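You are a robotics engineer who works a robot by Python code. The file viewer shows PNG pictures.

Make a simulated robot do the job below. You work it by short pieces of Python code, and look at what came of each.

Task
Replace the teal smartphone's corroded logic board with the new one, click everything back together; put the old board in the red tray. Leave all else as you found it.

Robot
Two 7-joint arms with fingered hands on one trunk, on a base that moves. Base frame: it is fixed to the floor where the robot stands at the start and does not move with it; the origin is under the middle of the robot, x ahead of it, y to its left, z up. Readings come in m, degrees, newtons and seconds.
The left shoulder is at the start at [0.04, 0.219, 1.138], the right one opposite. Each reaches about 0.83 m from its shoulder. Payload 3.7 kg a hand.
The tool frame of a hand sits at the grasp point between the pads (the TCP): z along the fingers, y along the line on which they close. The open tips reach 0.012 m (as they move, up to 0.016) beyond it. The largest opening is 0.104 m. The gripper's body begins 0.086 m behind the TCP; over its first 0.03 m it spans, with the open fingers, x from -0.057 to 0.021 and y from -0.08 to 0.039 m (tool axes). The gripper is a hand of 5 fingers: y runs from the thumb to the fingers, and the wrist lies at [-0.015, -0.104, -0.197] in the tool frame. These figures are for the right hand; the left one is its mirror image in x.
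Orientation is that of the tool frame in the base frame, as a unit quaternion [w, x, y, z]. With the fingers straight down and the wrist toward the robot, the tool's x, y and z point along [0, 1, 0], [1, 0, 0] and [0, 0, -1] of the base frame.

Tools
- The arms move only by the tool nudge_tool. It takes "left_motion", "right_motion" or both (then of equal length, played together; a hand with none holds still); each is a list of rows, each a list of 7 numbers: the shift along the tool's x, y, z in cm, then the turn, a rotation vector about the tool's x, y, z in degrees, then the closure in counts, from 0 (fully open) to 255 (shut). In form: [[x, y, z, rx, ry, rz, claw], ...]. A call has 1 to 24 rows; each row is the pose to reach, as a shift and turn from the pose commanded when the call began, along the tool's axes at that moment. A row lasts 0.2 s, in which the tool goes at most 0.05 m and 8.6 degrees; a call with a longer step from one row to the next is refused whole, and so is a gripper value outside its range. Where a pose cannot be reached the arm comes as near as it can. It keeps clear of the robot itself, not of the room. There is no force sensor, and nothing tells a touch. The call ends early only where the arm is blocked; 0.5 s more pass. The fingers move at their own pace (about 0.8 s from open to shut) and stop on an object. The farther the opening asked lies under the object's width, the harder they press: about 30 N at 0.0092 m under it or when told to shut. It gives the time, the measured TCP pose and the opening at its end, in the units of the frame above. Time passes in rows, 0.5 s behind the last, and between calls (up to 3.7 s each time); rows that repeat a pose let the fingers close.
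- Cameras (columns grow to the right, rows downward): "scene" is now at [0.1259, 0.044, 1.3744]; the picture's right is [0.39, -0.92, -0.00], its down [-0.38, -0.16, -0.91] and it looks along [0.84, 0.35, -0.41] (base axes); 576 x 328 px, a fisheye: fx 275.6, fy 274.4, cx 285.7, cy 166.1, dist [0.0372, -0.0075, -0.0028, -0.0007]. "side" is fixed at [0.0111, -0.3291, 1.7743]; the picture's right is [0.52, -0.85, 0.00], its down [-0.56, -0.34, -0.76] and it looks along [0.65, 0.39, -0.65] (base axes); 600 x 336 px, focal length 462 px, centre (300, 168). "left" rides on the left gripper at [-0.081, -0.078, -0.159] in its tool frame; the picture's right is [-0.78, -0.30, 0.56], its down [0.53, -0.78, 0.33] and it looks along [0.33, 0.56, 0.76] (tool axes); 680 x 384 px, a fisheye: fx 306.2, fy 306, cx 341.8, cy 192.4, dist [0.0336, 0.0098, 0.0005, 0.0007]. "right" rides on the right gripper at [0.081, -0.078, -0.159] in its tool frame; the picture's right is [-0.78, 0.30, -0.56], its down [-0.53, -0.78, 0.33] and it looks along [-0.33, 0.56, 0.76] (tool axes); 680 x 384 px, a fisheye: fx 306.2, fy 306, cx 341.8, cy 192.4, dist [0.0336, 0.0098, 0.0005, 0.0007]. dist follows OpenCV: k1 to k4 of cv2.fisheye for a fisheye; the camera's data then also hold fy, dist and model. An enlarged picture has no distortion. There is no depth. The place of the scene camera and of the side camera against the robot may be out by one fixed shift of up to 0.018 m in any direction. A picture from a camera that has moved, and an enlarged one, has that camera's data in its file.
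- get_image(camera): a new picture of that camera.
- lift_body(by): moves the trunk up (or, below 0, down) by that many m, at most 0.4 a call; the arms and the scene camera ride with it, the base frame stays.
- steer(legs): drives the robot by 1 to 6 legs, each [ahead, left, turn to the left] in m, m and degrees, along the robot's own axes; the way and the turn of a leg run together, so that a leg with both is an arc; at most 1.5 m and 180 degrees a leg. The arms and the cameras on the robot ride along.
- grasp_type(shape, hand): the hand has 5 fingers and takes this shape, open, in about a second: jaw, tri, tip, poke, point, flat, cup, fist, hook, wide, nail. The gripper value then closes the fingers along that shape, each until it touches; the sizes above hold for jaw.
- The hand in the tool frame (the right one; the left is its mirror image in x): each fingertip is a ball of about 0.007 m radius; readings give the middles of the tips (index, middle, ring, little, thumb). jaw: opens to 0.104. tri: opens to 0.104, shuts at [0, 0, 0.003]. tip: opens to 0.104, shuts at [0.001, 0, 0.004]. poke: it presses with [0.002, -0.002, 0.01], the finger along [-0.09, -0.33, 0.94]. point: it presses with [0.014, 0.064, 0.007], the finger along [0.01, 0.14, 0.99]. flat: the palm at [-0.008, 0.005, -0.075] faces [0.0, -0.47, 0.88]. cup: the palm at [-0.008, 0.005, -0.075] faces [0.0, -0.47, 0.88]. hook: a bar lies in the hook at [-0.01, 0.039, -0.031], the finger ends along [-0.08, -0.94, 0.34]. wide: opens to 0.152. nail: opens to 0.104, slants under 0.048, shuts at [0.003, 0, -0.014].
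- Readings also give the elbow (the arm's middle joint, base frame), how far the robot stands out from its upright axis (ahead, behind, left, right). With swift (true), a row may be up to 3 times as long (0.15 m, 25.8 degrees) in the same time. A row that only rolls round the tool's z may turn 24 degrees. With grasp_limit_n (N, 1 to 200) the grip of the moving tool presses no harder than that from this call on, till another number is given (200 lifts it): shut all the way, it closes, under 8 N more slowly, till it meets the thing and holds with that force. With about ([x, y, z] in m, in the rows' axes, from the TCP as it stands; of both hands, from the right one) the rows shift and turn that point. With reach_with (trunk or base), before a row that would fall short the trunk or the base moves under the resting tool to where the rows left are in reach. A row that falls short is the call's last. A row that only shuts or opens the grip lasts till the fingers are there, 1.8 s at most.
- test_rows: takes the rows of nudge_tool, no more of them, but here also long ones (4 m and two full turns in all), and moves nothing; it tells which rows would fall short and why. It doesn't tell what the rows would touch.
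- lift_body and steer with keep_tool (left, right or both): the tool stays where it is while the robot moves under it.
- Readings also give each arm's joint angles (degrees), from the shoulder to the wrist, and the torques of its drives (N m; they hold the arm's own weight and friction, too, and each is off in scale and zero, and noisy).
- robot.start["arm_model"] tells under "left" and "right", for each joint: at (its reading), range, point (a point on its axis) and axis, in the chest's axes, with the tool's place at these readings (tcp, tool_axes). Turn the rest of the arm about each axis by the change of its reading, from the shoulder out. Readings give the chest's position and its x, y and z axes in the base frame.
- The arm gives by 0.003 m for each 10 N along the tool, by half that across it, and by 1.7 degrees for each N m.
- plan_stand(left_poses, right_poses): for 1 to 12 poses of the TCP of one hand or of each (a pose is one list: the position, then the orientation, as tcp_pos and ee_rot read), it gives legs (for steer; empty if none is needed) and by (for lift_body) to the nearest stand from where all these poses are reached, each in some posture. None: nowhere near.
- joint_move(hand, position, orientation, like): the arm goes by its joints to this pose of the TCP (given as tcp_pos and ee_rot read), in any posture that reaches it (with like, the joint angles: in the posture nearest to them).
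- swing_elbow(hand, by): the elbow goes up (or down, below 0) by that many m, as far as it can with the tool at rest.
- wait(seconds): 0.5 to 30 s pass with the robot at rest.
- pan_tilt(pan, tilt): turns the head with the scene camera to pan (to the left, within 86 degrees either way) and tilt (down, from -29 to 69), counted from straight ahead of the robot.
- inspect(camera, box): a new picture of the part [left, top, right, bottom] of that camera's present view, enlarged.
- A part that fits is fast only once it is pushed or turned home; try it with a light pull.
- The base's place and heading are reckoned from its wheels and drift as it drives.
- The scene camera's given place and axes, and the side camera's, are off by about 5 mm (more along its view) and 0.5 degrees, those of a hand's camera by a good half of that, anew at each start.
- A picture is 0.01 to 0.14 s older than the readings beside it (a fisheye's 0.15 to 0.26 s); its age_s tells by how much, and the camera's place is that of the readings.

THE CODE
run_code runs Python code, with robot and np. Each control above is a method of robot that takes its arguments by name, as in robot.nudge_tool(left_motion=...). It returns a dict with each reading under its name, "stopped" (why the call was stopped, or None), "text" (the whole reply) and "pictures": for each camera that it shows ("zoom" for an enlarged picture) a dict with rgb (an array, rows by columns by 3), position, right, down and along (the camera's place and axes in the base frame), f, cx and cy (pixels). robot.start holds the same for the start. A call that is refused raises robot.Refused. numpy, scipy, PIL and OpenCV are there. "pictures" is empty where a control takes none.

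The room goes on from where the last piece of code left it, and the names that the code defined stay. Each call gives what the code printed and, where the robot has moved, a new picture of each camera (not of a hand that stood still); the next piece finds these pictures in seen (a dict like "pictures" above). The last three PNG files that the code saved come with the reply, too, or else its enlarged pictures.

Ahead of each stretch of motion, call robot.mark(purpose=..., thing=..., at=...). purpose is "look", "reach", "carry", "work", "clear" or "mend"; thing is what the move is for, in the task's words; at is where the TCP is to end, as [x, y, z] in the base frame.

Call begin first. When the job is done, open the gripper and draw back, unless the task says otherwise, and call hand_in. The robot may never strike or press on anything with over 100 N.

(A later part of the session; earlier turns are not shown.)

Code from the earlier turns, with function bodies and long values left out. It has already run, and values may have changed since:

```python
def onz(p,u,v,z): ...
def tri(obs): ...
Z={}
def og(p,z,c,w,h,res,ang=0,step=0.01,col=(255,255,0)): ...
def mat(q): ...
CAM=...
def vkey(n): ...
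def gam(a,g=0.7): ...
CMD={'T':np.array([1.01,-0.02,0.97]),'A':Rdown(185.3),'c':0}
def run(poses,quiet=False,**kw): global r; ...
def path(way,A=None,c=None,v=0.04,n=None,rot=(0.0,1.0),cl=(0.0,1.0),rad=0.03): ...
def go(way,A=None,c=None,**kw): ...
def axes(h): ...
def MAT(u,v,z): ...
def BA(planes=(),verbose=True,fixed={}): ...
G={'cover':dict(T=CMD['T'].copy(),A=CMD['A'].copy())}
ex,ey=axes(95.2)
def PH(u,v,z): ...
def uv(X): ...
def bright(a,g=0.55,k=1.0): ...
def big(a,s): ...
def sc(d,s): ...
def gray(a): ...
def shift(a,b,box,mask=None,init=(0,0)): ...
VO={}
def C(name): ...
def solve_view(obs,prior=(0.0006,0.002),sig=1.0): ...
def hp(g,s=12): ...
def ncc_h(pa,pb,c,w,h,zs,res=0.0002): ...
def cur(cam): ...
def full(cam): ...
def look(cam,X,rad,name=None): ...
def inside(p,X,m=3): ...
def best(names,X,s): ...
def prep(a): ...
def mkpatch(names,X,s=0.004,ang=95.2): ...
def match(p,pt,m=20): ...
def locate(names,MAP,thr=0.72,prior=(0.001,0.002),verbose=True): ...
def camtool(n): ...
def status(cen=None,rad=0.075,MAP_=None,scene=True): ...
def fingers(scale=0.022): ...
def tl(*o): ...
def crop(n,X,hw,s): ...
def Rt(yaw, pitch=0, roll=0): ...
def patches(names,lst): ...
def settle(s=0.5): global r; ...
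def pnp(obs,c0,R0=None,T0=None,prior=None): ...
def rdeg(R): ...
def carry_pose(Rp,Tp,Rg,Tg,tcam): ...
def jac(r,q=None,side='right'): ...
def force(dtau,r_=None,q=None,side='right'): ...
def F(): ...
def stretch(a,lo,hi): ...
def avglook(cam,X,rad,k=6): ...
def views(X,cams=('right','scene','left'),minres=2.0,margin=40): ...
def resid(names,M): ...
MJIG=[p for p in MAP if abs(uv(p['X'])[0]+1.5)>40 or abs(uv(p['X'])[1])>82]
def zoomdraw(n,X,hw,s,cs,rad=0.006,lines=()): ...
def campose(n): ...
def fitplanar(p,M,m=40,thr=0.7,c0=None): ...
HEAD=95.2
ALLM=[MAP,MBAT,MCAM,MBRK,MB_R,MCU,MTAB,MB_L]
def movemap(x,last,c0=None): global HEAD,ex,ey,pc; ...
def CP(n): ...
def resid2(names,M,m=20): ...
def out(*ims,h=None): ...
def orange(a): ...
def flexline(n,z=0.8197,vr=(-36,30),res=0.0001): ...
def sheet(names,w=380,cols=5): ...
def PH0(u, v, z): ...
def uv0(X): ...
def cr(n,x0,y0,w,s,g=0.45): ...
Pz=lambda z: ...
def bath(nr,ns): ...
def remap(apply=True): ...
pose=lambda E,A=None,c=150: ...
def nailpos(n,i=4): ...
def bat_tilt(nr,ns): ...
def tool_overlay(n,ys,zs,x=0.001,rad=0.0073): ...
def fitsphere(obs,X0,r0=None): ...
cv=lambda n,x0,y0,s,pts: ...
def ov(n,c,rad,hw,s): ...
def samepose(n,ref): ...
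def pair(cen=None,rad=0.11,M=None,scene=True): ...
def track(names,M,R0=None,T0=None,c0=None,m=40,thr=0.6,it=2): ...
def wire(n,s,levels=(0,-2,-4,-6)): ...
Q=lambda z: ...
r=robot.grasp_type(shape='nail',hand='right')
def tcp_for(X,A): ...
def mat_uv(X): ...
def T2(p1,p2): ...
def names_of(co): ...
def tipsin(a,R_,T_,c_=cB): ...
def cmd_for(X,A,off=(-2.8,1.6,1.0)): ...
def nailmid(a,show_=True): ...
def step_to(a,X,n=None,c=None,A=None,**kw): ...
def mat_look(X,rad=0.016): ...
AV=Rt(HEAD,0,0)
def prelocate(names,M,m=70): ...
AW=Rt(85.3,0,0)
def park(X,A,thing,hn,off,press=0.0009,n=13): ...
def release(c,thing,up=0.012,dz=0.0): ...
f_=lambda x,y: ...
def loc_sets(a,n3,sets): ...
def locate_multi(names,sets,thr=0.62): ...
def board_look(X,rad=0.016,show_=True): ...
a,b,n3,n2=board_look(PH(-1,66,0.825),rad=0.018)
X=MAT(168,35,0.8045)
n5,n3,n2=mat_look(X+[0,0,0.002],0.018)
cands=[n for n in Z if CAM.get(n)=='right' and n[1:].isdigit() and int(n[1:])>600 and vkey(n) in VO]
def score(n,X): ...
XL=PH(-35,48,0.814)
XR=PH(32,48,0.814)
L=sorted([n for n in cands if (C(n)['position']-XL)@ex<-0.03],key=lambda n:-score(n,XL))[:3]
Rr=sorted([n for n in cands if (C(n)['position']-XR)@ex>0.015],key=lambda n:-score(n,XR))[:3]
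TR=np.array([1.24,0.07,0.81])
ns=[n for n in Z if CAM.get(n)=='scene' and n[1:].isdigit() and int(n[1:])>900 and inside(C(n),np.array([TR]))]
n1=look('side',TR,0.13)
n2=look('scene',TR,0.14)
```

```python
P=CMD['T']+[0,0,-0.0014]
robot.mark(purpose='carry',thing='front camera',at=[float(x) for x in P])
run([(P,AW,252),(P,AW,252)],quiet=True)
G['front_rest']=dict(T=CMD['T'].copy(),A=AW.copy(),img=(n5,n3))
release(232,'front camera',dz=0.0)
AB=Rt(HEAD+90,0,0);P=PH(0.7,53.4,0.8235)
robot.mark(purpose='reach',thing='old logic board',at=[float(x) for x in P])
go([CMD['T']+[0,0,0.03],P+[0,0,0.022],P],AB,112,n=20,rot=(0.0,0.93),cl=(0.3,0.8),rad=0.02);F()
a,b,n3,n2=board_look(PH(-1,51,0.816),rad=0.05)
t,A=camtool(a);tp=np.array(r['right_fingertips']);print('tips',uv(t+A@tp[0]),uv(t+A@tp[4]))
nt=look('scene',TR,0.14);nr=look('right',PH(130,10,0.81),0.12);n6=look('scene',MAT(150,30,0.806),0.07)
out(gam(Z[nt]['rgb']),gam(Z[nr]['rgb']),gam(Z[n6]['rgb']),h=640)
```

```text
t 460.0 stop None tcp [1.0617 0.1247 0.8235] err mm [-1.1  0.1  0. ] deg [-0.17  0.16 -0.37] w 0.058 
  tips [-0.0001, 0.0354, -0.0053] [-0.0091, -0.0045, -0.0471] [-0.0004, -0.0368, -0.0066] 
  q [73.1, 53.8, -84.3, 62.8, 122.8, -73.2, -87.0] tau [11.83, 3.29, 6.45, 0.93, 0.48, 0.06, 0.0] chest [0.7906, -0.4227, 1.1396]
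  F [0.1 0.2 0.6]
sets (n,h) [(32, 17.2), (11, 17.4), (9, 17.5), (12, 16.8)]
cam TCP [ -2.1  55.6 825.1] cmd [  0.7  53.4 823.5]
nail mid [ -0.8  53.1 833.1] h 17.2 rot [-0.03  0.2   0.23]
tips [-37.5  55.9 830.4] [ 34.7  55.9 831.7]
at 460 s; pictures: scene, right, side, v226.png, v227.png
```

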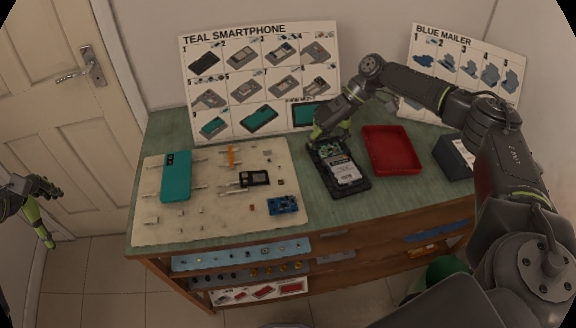

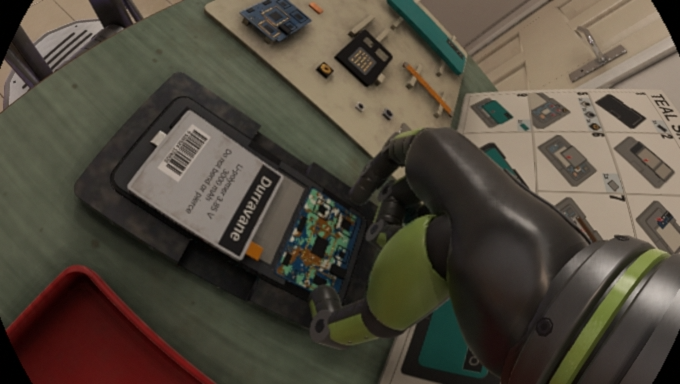

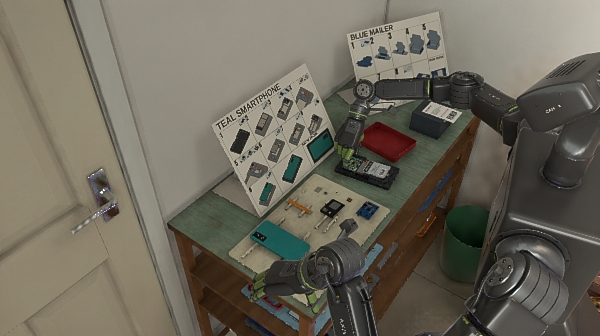

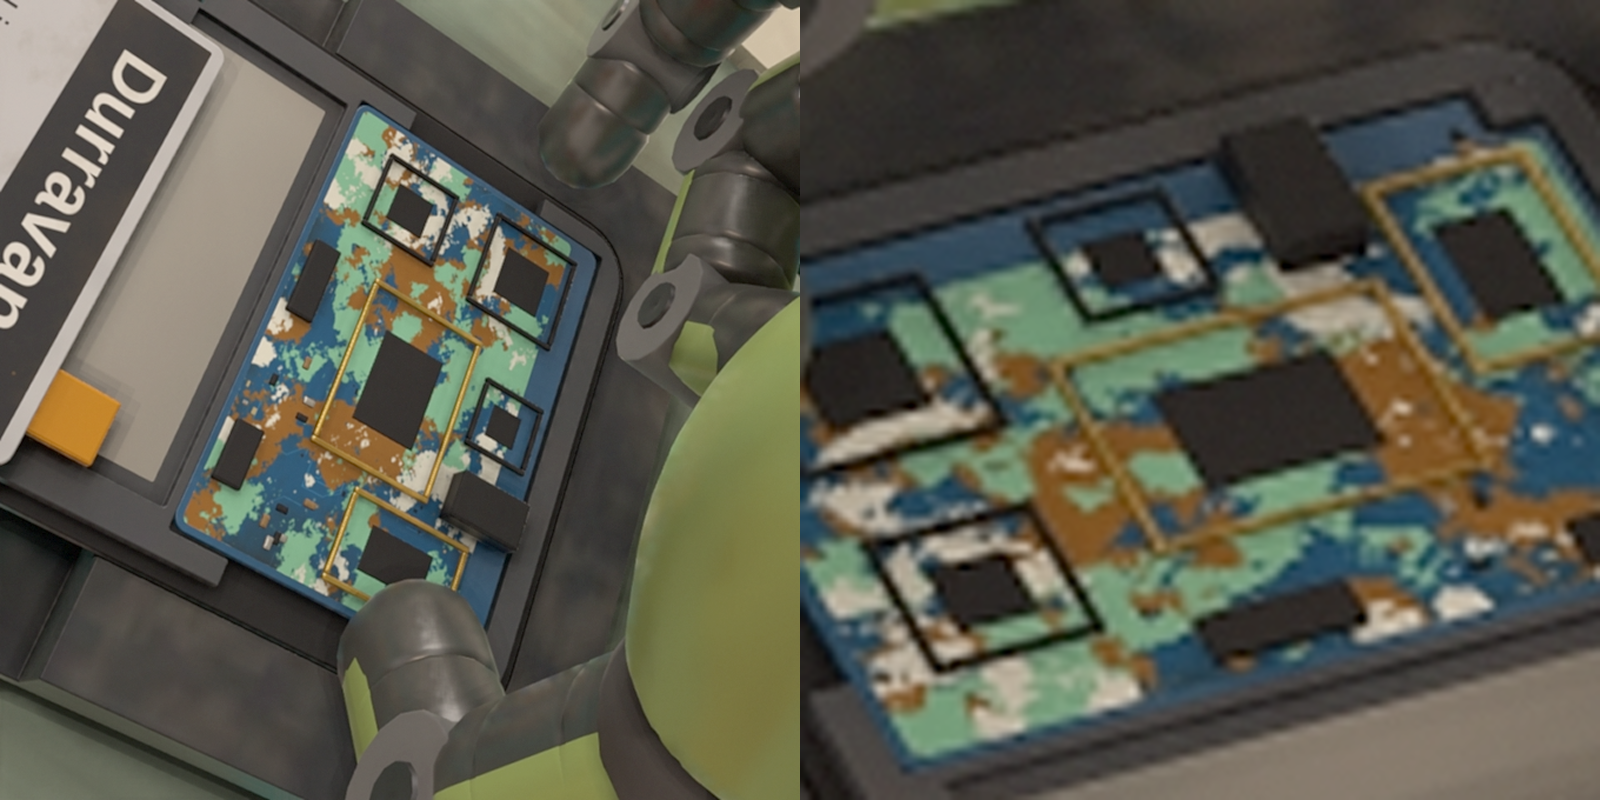

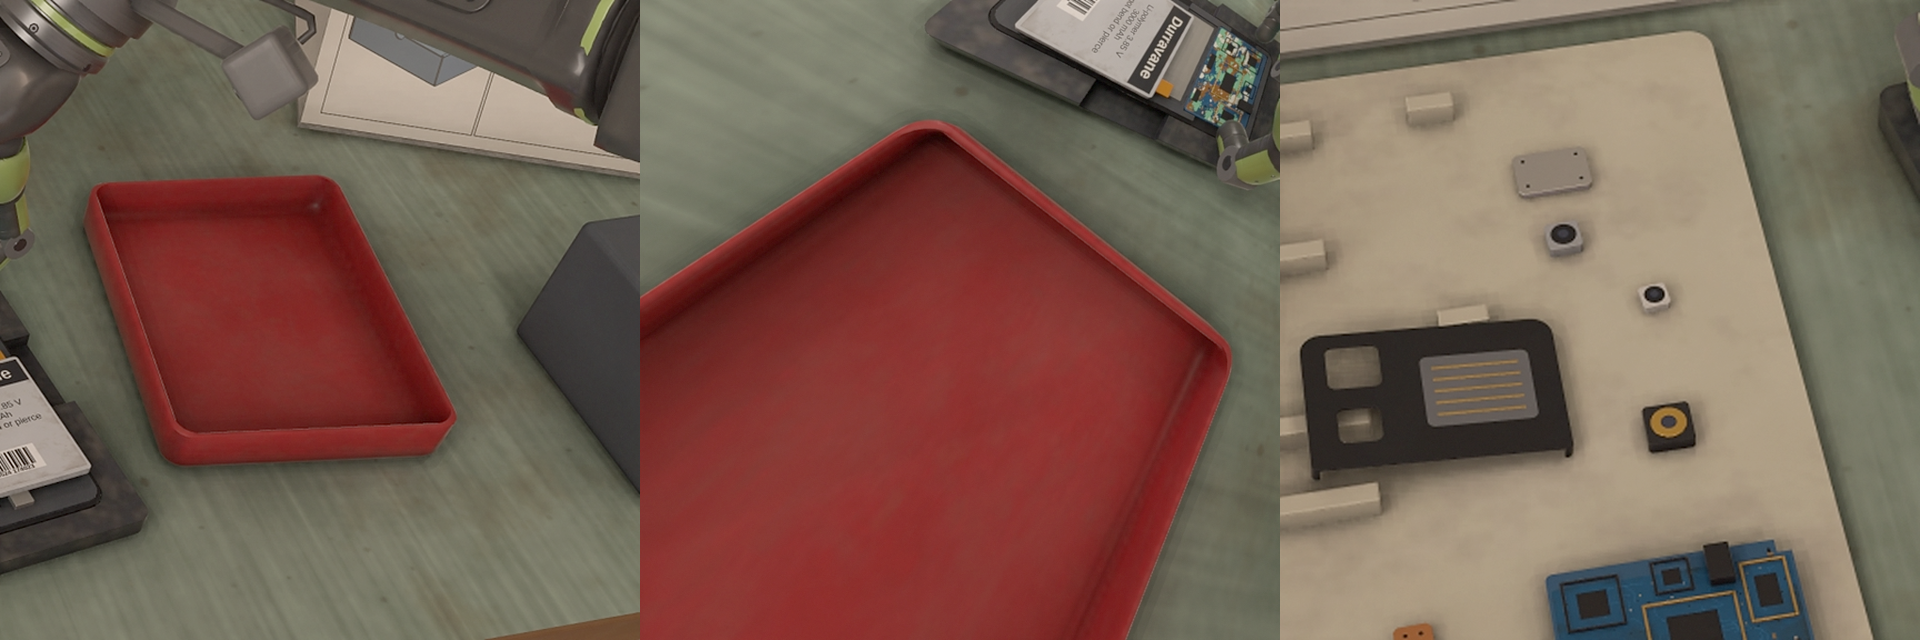

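```python
REFB=avglook('right',PH(-1,50,0.816),0.05,4);REFS=avglook('scene',PH(-1,50,0.816),0.04,6);REFD=avglook('side',PH(-17,54,0.816),0.04,6)
print(REFB,REFS,REFD,vkey(REFB)==vkey(a),vkey(REFS)==vkey(b))
ks=576/640;kr=680/640
for nm,p1,p2 in(('near left',(935-640,124),(178,433)),('far left',(1229-640,358),(96,186))):
    X,e=tri([(C(nr),p1[0]*kr,p1[1]*kr),(C(nt),p2[0]*ks,p2[1]*ks)]);print(nm,uv(X),np.round(X,3),e)
zr=X[2]
cs_=[onz(C(nt),x*ks,y*ks,zr) for x,y in((96,186),(332,178),(455,418),(178,433))]
for X in cs_: print(uv(X),np.round(X,3))
TRAY=np.mean(cs_,0);d=cs_[0]-cs_[3];print(TRAY,np.degrees(np.arctan2(d[1],d[0])),np.linalg.norm(d),np.linalg.norm(cs_[1]-cs_[0]))
print('bottom edge',[uv(onz(C(nt),x*ks,y*ks,0.801)) for x,y in((178,464),(433,454))])
out(gam(og(C(REFB),0.8159,PH(-1,50,0.816),0.1,0.08,0.00007,HEAD,0.005)))
```

```text
z1003 z1007 z1014 True True
near left [ 78.7 -59.6 823.2] [1.147 0.016 0.823] [0.0, 0.0]
far left [124.4  95.1 826.3] [1.184 0.173 0.826] [0.4, 0.4]
[124.4  95.6 826.3] [1.184 0.174 0.826]
[243.1  61.1 826.3] [1.304 0.146 0.826]
[198.1 -94.4 826.3] [ 1.268 -0.012  0.826]
[ 76.6 -61.6 826.3] [1.145 0.014 0.826]
[1.2255 0.0806 0.8263] 76.35482838690778 0.16428872390003488 0.12358934131923482
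bottom edge [array([ 84. , -61.8, 801. ]), array([198. , -94.9, 801. ])]
at 460 s; pictures: v228.png
```

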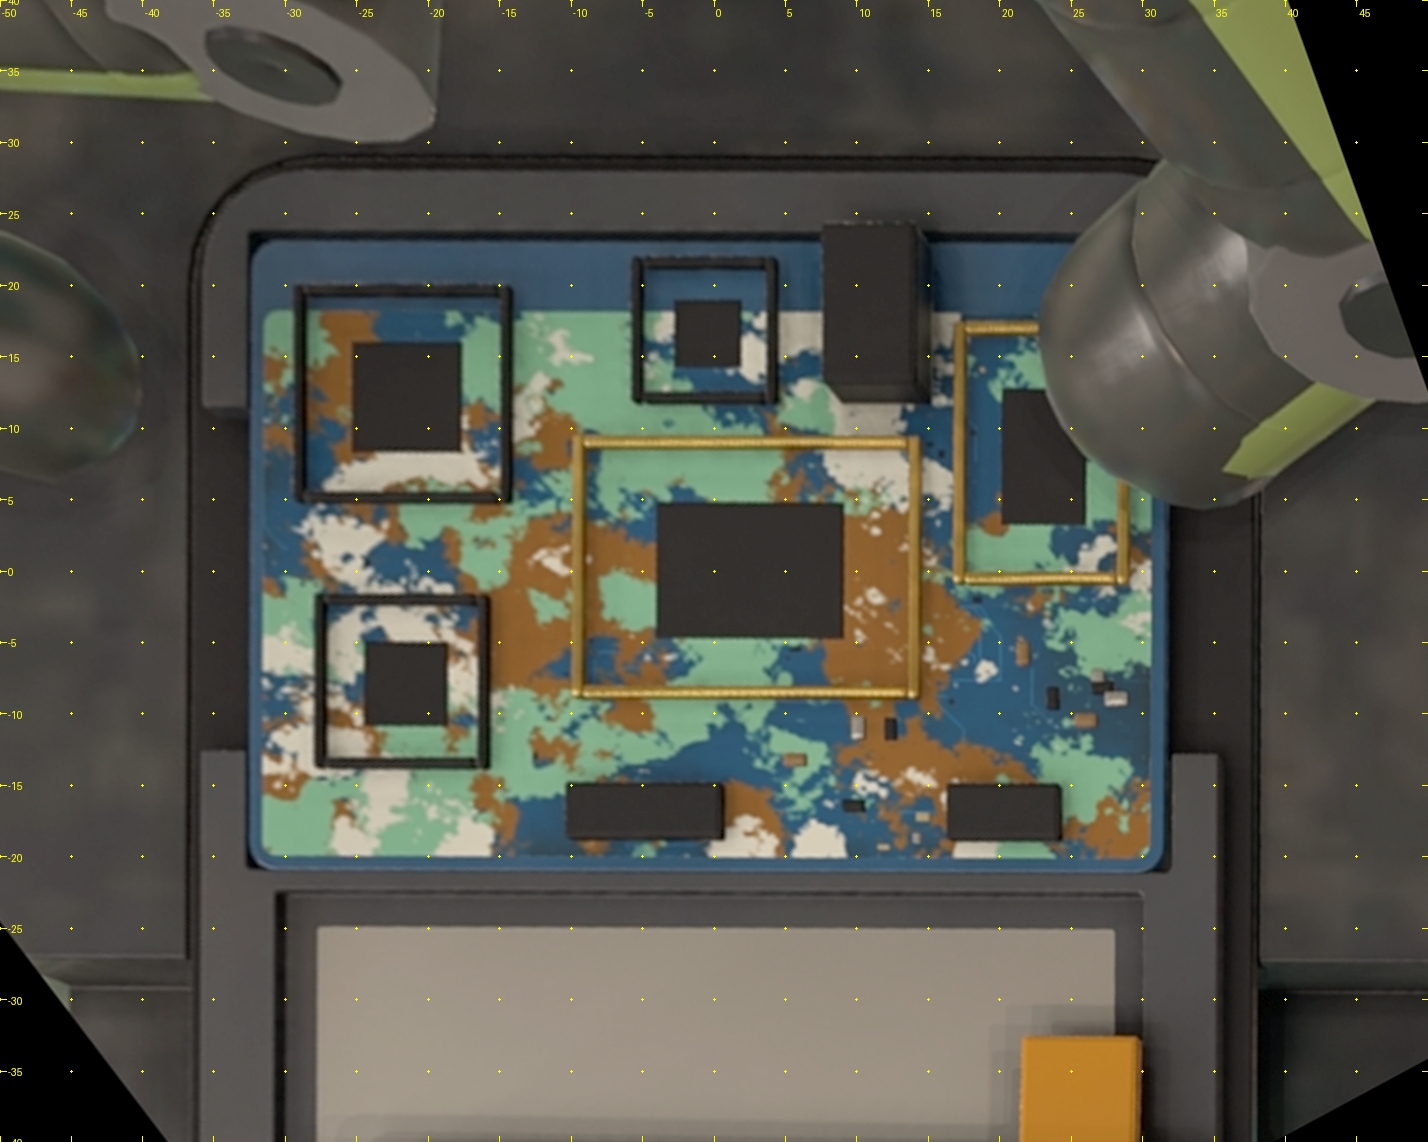

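```python
MFR2=patches([REFB],[(u,v,0.8159,0.003) for u,v in((-35.5,37.5),(-35.5,61.3),(32.5,37.2),(-32,27.3),(29,27.3),(-35,76),(-29,24.8),(27,24.8))]);ALLM.append(MFR2);print(len(MFR2))
MOB4=patches([REFB],[(u,v,0.8159,0.0035) for u in(-28,-20,-12,-4,4,12,20) for v in(34,44,54,63) if not(u in(4,12) and v==63)]);print(len(MOB4))
cBD=PH(-1.55,51.1,0.8159)
P=CMD['T']-ey*0.0029-ex*0.0001+[0,0,-0.0122]
robot.mark(purpose='reach',thing='old logic board',at=[float(x) for x in P])
go([P+[0,0,0.006],P],n=6,rad=0.003);F()
SETS=[MJIG,MOB4]
a,b,n3,n2=board_look(PH(-1,51,0.816),rad=0.05,show_=False)
t,A=camtool(a);tp=np.array(r['right_fingertips']);print('tips',uv(t+A@tp[0]),uv(t+A@tp[4]))
def edges_look(uL=-35,uR=33,v=52,z=0.816):
    ims=[gam(Z[look('right',PH(uL,v,z+0.003),0.014)]['rgb']),gam(Z[look('right',PH(uR,v,z+0.003),0.014)]['rgb'])]
    n=look('scene',PH((uL+uR)/2,v,z),0.03);ims.append(big(gam(Z[n]['rgb'])[188:388,148:428],3));out(*ims,h=560)
edges_look()
```

```text
8
26
t 461.5 stop None tcp [1.0615 0.1208 0.8141] err mm [-1.4 -0.9  2.8] deg [ 0.    0.   -0.37] w 0.0574 
  tips [-0.0001, 0.0354, -0.0053] [-0.0091, -0.0045, -0.0471] [-0.0009, -0.0355, -0.0071] 
  q [71.9, 53.9, -84.1, 63.2, 122.5, -72.1, -87.4] tau [9.63, 2.72, 4.55, 0.58, 0.1, 0.15, -0.1] chest [0.7909, -0.424, 1.1403]
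  F [-0.8  0.5 -5. ]
sets (n,h) [(27, 7.1), (26, 7.2)]
cam TCP [ -2.2  52.3 815.1] cmd [  0.6  50.5 811.3]
nail mid [ -1.   49.8 823.1] h 7.2 rot [ 0.09 -0.01  0.32]
tips [-37.7  52.6 820.3] [ 33.2  53.  822.2]
at 462 s; pictures: scene, right, side, v229.png
```

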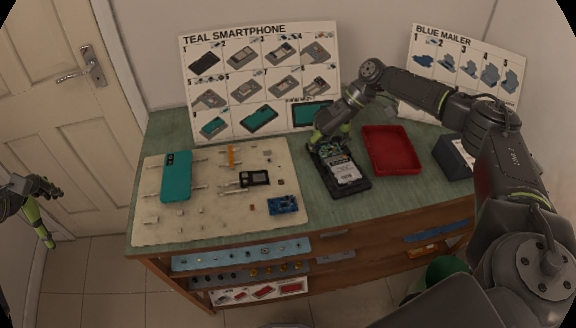

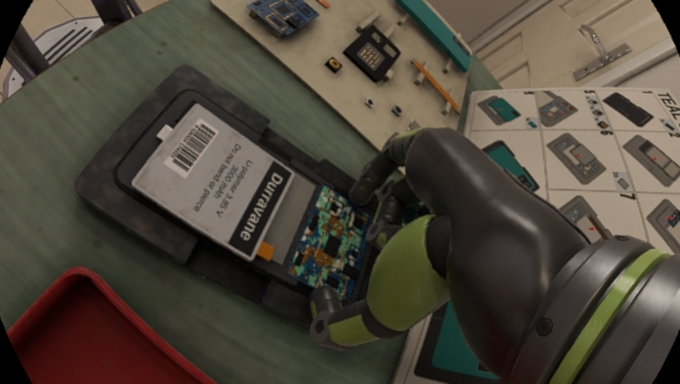

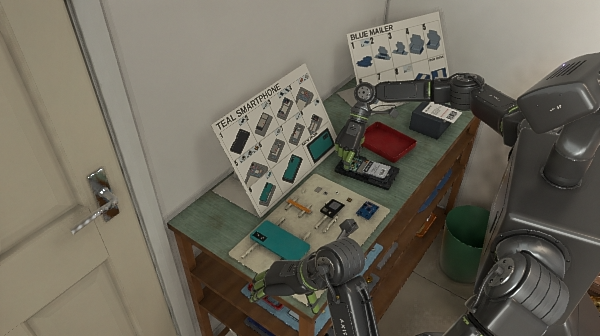

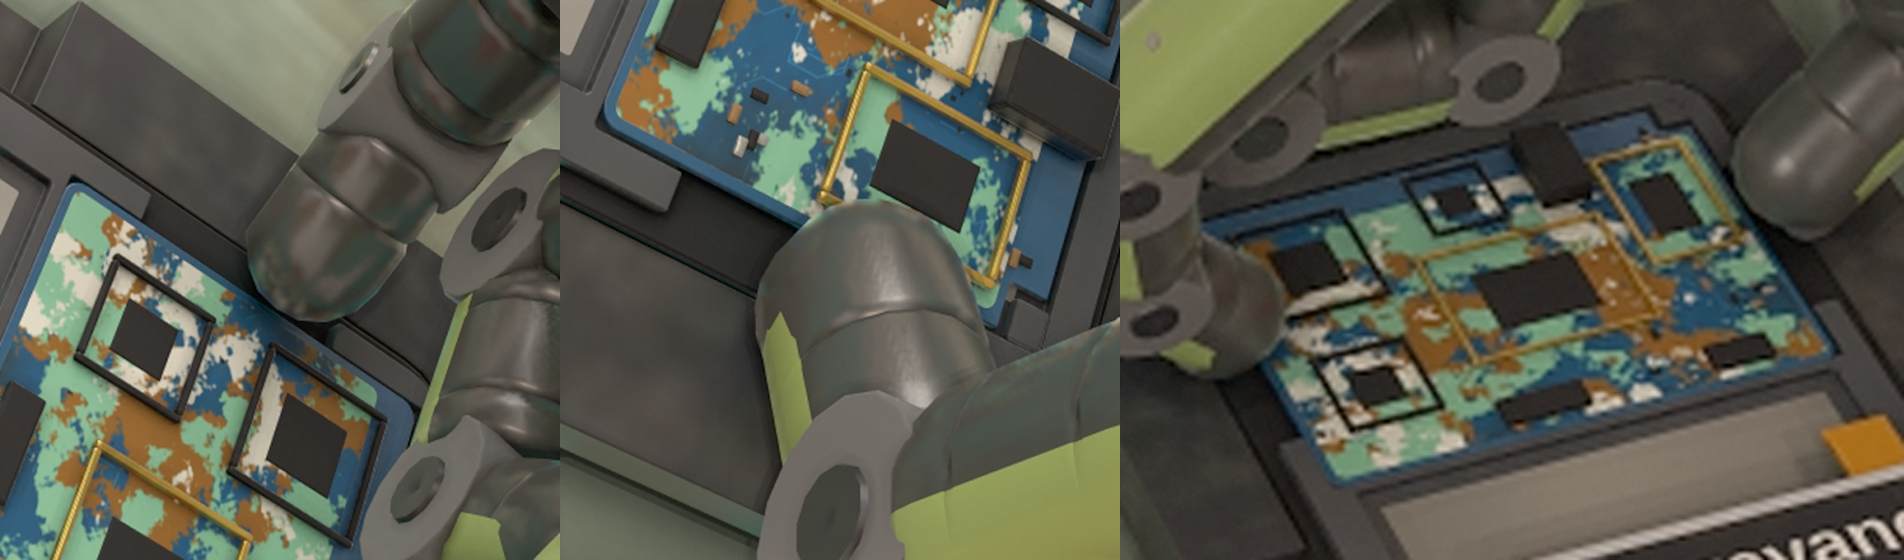

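```python
P=CMD['T']+ex*0.0004+[0,0,-0.0008]
robot.mark(purpose='reach',thing='old logic board',at=[float(x) for x in P])
run([(P,AB,112),(P,AB,152)],grasp_limit_n=3.5);F()
SETS=[MJIG]
a,b,n3,n2=board_look(PH(-1,51,0.816),rad=0.05,show_=False)
t,A=camtool(a);tp=np.array(r['right_fingertips']);print('tips',uv(t+A@tp[0]),uv(t+A@tp[4]))
RO,TO=track([a,b],MOB4,np.eye(3),cBD,cBD)
edges_look()
```

```text
t 462.4 stop None tcp [1.0638 0.1199 0.8106] err mm [ 0.5 -1.8  0.1] deg [-0.25  0.24 -0.37] w 0.0515 
  tips [0.0014, 0.0295, -0.0121] [-0.0092, -0.0034, -0.0475] [-0.0006, -0.0343, -0.0112] 
  q [71.4, 53.9, -84.0, 62.8, 122.7, -72.1, -88.0] tau [11.5, 3.25, 6.14, 1.99, 0.79, 0.06, 0.02] chest [0.7918, -0.4228, 1.1389]
  F [-1.9 -0.  -0.3]
sets (n,h) [(26, 1.2)]
cam TCP [  0.2  52.4 809.1] cmd [  1.   50.5 810.5]
nail mid [  1.5  49.9 817.1] h 1.2 rot [0.04 0.21 0.3 ]
tips [-29.3  51.2 821.2] [ 34.5  52.8 820.3]
track 49 obs; centre [ -1.8  50.6 816.6] moved [-0.3 -0.5  0.7] rot [-0.  -0.4 -0.1] res 0.2
at 462 s; pictures: scene, right, side, v230.png
```

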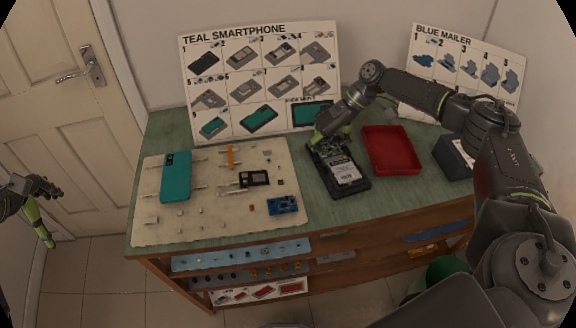

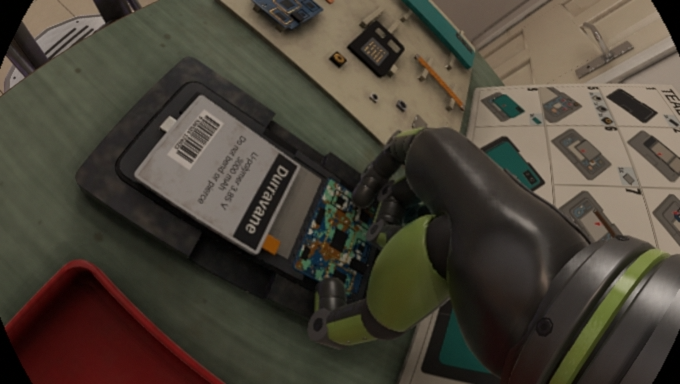

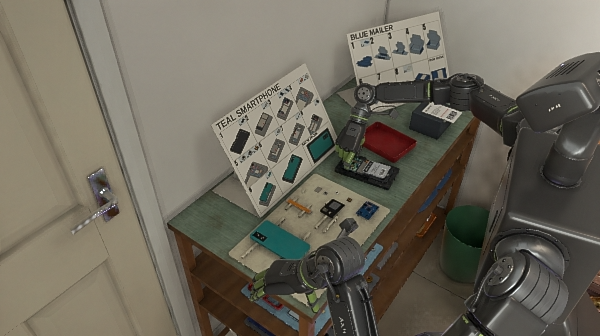

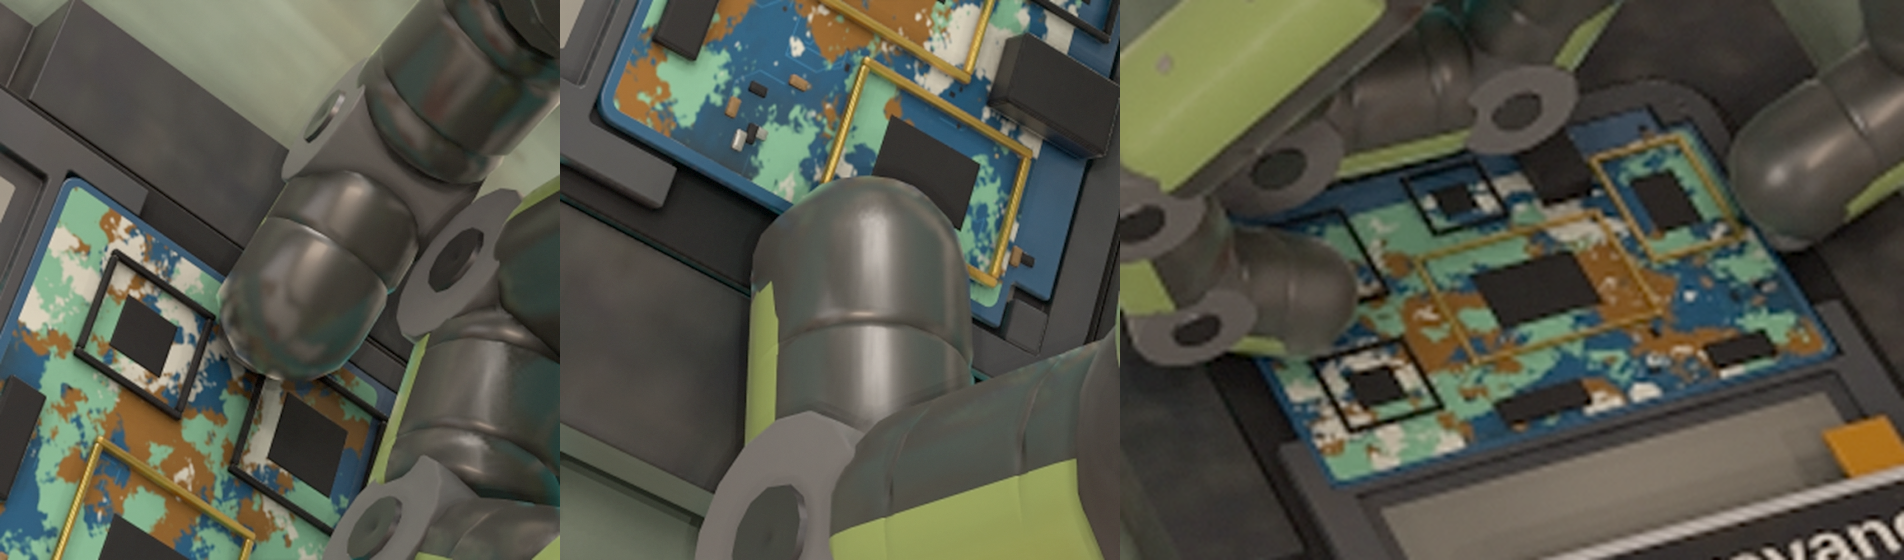

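```python
P0=CMD['T'].copy();P1=P0+[0,0,0.011]+ex*0.0003;P=P0+ex*0.0003+[0,0,0.0003]
robot.mark(purpose='mend',thing='old logic board',at=[float(x) for x in P])
run([(P0+[0,0,0.004],AB,135),(P0+[0,0,0.009],AB,120),(P1,AB,111),(P1,AB,111),(P+[0,0,0.007],AB,111),(P+[0,0,0.003],AB,111),(P+[0,0,0.001],AB,111),(P,AB,111)]);F()
SETS=[MJIG,MOB4]
a,b,n3,n2=board_look(PH(-1,51,0.816),rad=0.05,show_=False)
t,A=camtool(a);tp=np.array(r['right_fingertips']);print('tips',uv(t+A@tp[0]),uv(t+A@tp[4]))
nL=avglook('right',PH(-35,51,0.816),0.009,3);nS=avglook('scene',PH(0,51,0.816),0.03,6);nD=avglook('side',PH(-16,54,0.816),0.03,6)
out(gam(og(C(nL),0.8145,PH(-35,51,0.8145),0.016,0.02,0.00003,HEAD,0.005)),gam(og(C(nS),0.8145,PH(32,51,0.8145),0.016,0.02,0.00003,HEAD,0.005)),gam(og(C(nS),0.8145,PH(-35,51,0.8145),0.016,0.02,0.00003,HEAD,0.005)))
out(big(gam(Z[nD]['rgb']),3))
```

```text
t 464.4 stop None tcp [1.0613 0.1195 0.815 ] err mm [-2.3 -2.2  4.2] deg [-0.    0.16 -0.37] w 0.0583 
  tips [-0.0002, 0.0349, -0.0058] [-0.0083, -0.003, -0.0473] [-0.0001, -0.0389, -0.0072] 
  q [71.4, 54.1, -83.4, 63.2, 122.2, -72.3, -87.3] tau [8.29, 2.28, 3.71, 0.46, -0.06, 0.25, -0.16] chest [0.7899, -0.4231, 1.1389]
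  F [-1.5  0.8 -8.1]
sets (n,h) [(25, 7.5), (26, 7.8)]
cam TCP [ -1.6  51.4 815.5] cmd [  1.3  50.5 810.8]
nail mid [ -0.3  48.9 823.5] h 7.6 rot [ 0.14 -0.03  0.39]
tips [-36.5  51.8 821.3] [ 37.3  51.2 822.8]
at 464 s; pictures: scene, right, side, v231.png, v232.png
```

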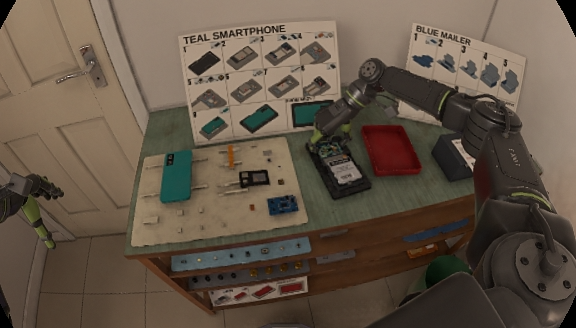

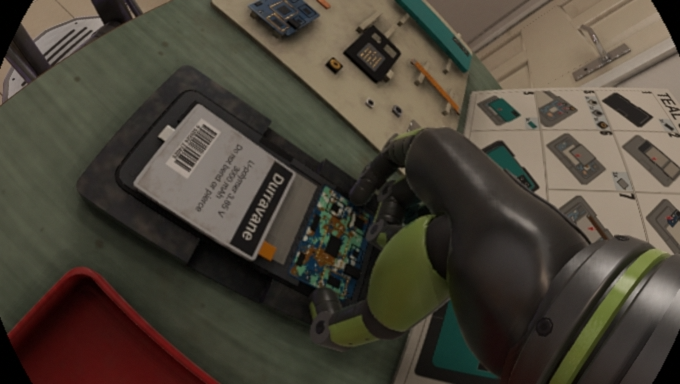

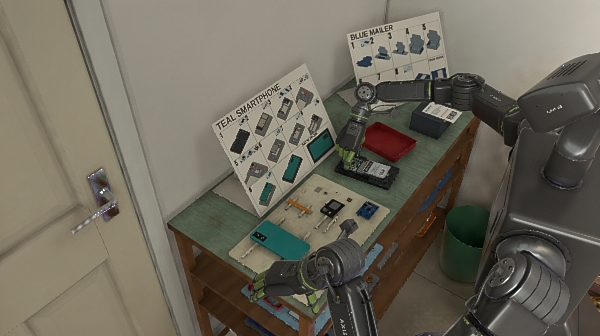

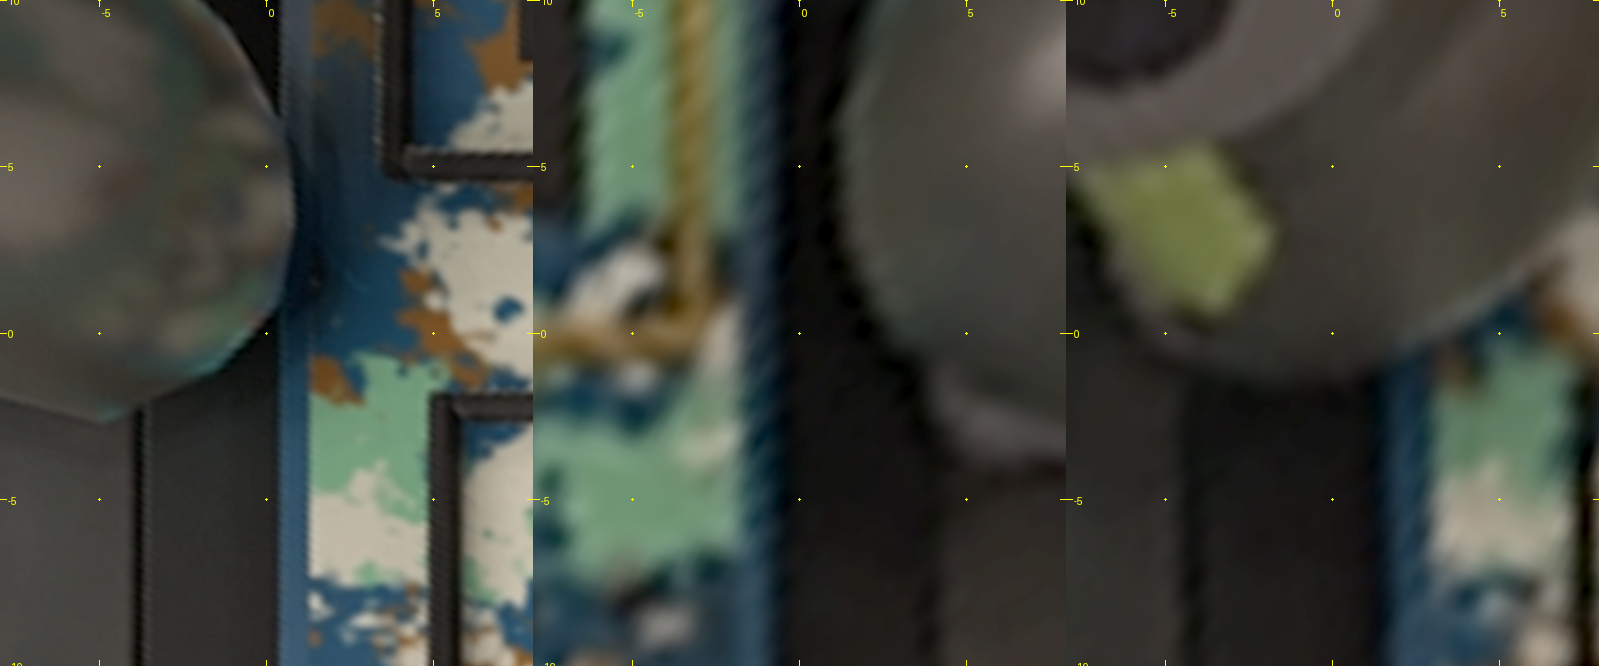

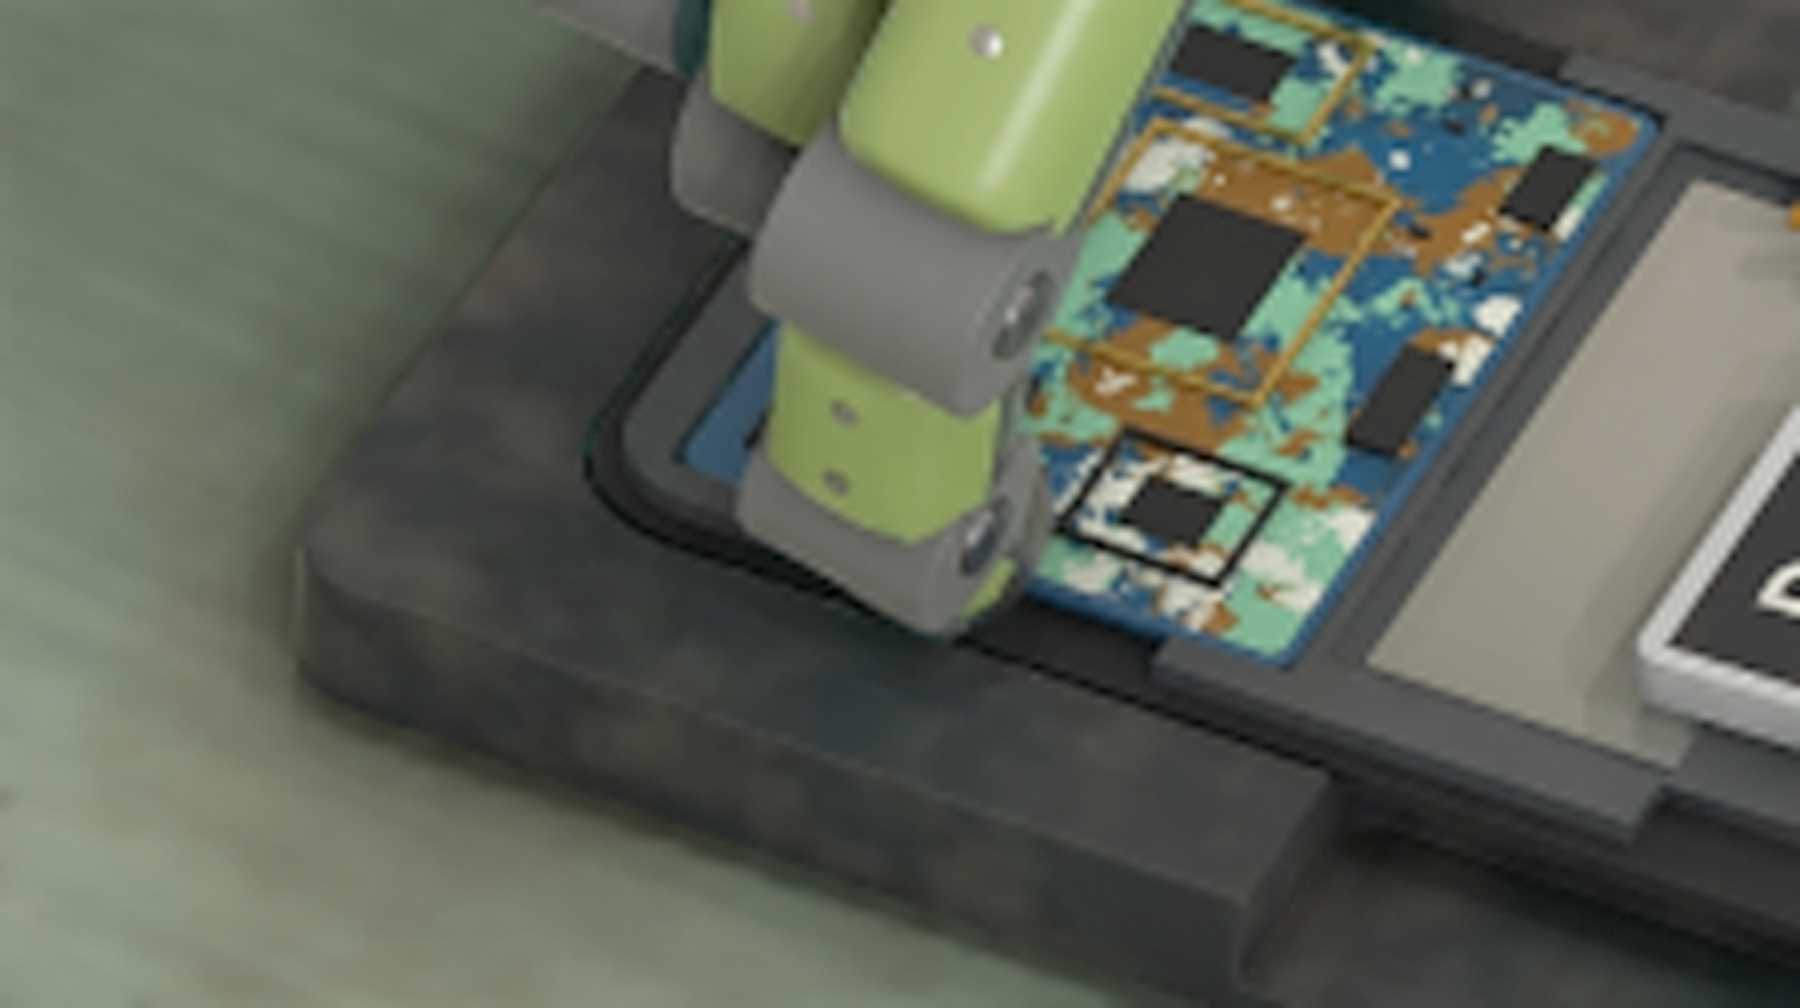

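```python
import inspect as _i
a,b,n4,n2=board_look(PH(-1.5,51,0.816),0.05)
edges_look()
```

```text
sets (n,h) [(27, 7.4), (26, 7.6)]
cam TCP [ -1.7  51.4 815.4] cmd [  1.3  50.5 810.8]
nail mid [ -0.4  48.8 823.4] h 7.5 rot [ 0.13 -0.02  0.38]
at 464 s; pictures: v233.png, v234.png
```

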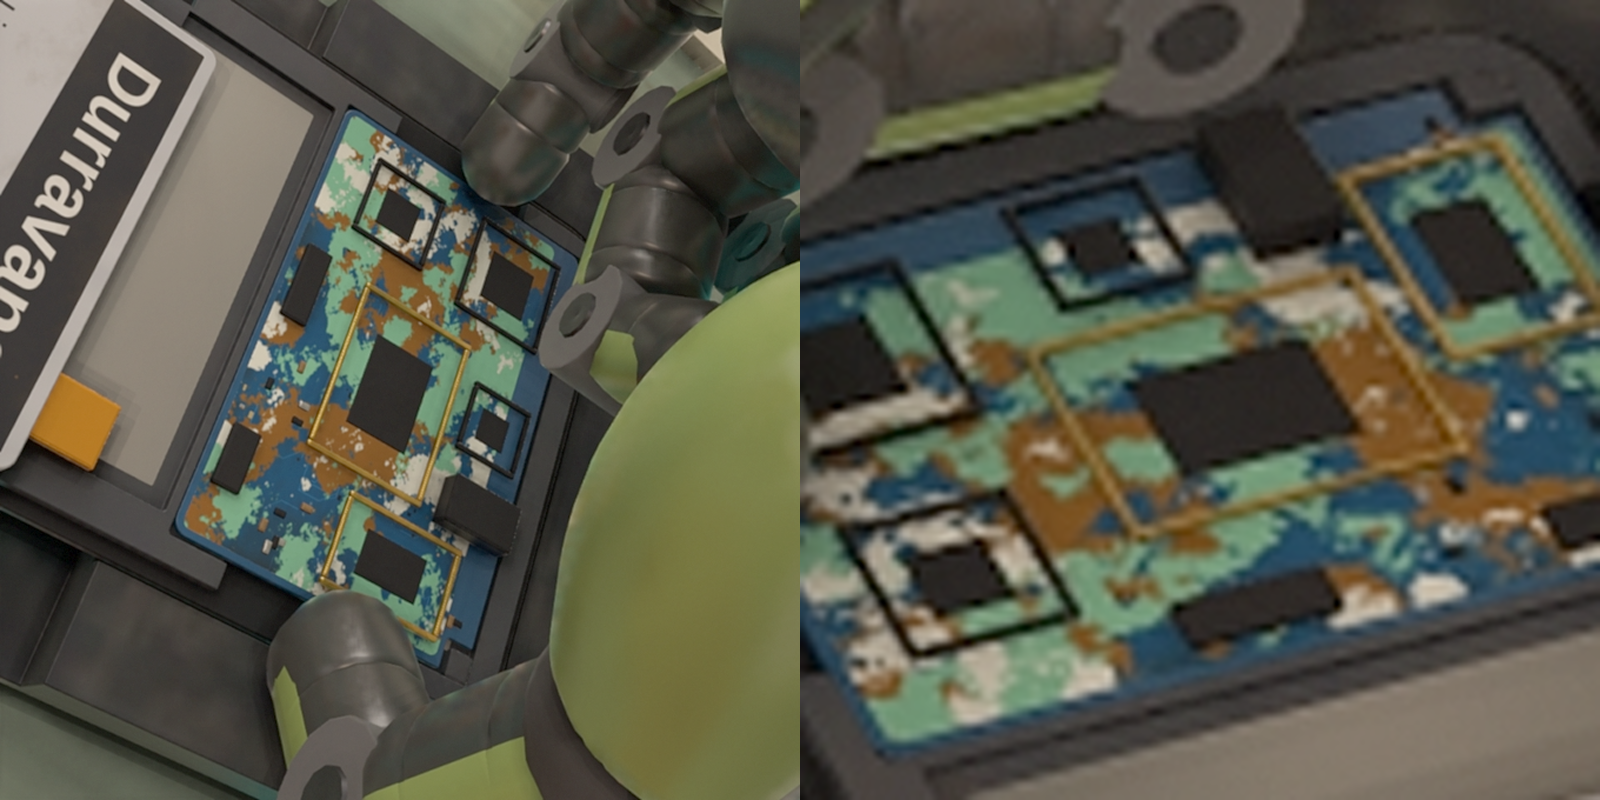

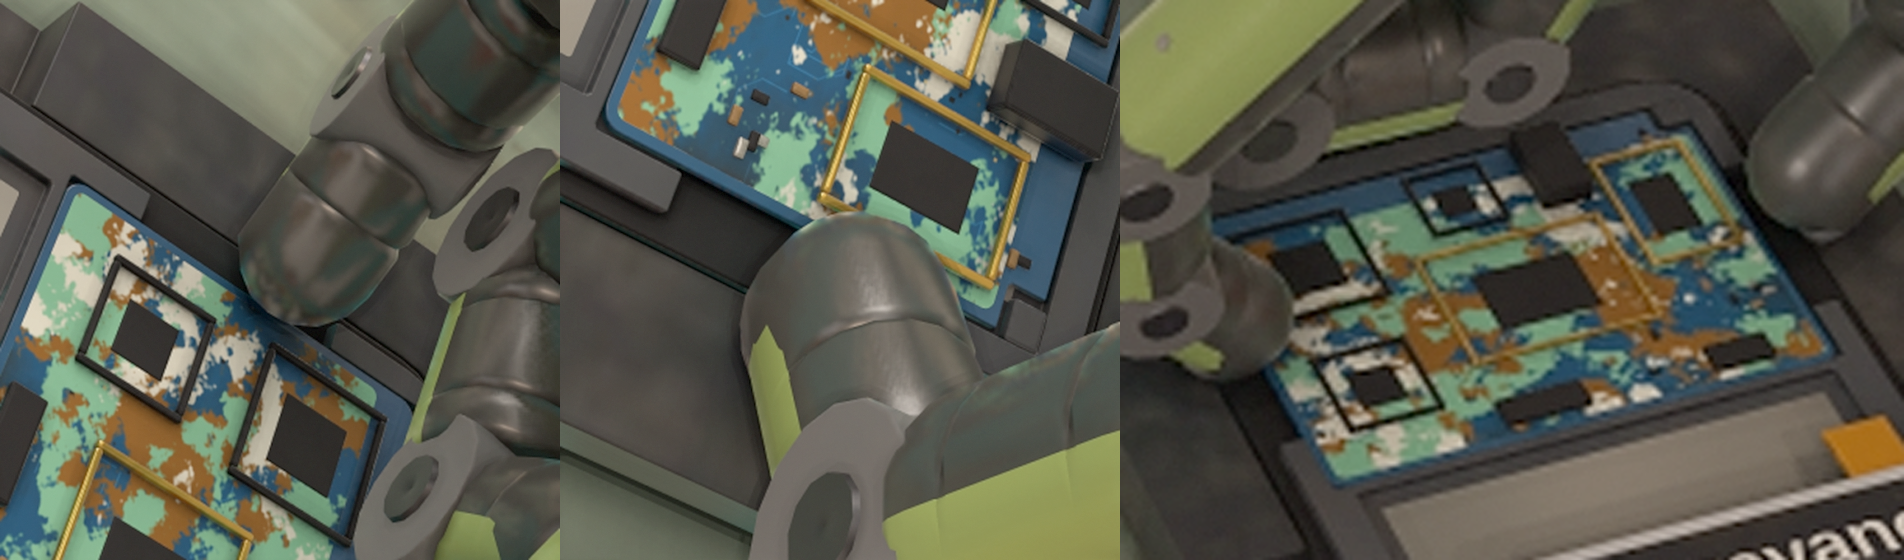

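```python
P=PH(-1.0,50.5,0.8108)
robot.mark(purpose='reach',thing='old logic board',at=[float(x) for x in P])
run([(PH(1.0,50.5,0.8135),AB,111),(PH(-0.5,50.5,0.8145),AB,111),(PH(-1.0,50.5,0.8135),AB,111),(PH(-1.0,50.5,0.812),AB,111),(P,AB,111)]);F()
a,b,n4,n2=board_look(PH(-1.5,51,0.816),0.05,False)
t,A=camtool(a);tp=np.array(r['right_fingertips']);print([uv(t+A@tp[i]) for i in (0,4)])
edges_look()
```

```text
t 465.7 stop None tcp [1.0607 0.1211 0.8159] err mm [-0.6 -0.5  5.1] deg [ 0.09 -0.24 -0.61] w 0.0587 
  tips [-0.0002, 0.0349, -0.0058] [-0.0083, -0.003, -0.0473] [0.0005, -0.0377, -0.007] 
  q [71.5, 53.9, -83.3, 63.5, 121.6, -72.1, -86.7] tau [7.87, 1.52, 3.87, 2.39, 0.5, 0.29, -0.07] chest [0.7912, -0.424, 1.139]
  F [-4.7  0.6 -8.6]
sets (n,h) [(25, 7.8), (26, 7.9)]
cam TCP [ -3.   52.4 815.8] cmd [ -1.   50.5 810.8]
nail mid [ -1.8  49.9 823.8] h 7.9 rot [ 0.39 -0.03  0.51]
[array([-37.9,  52.9, 821.3]), array([ 34.6,  51.6, 823. ])]
at 466 s; pictures: scene, side, v235.png
```

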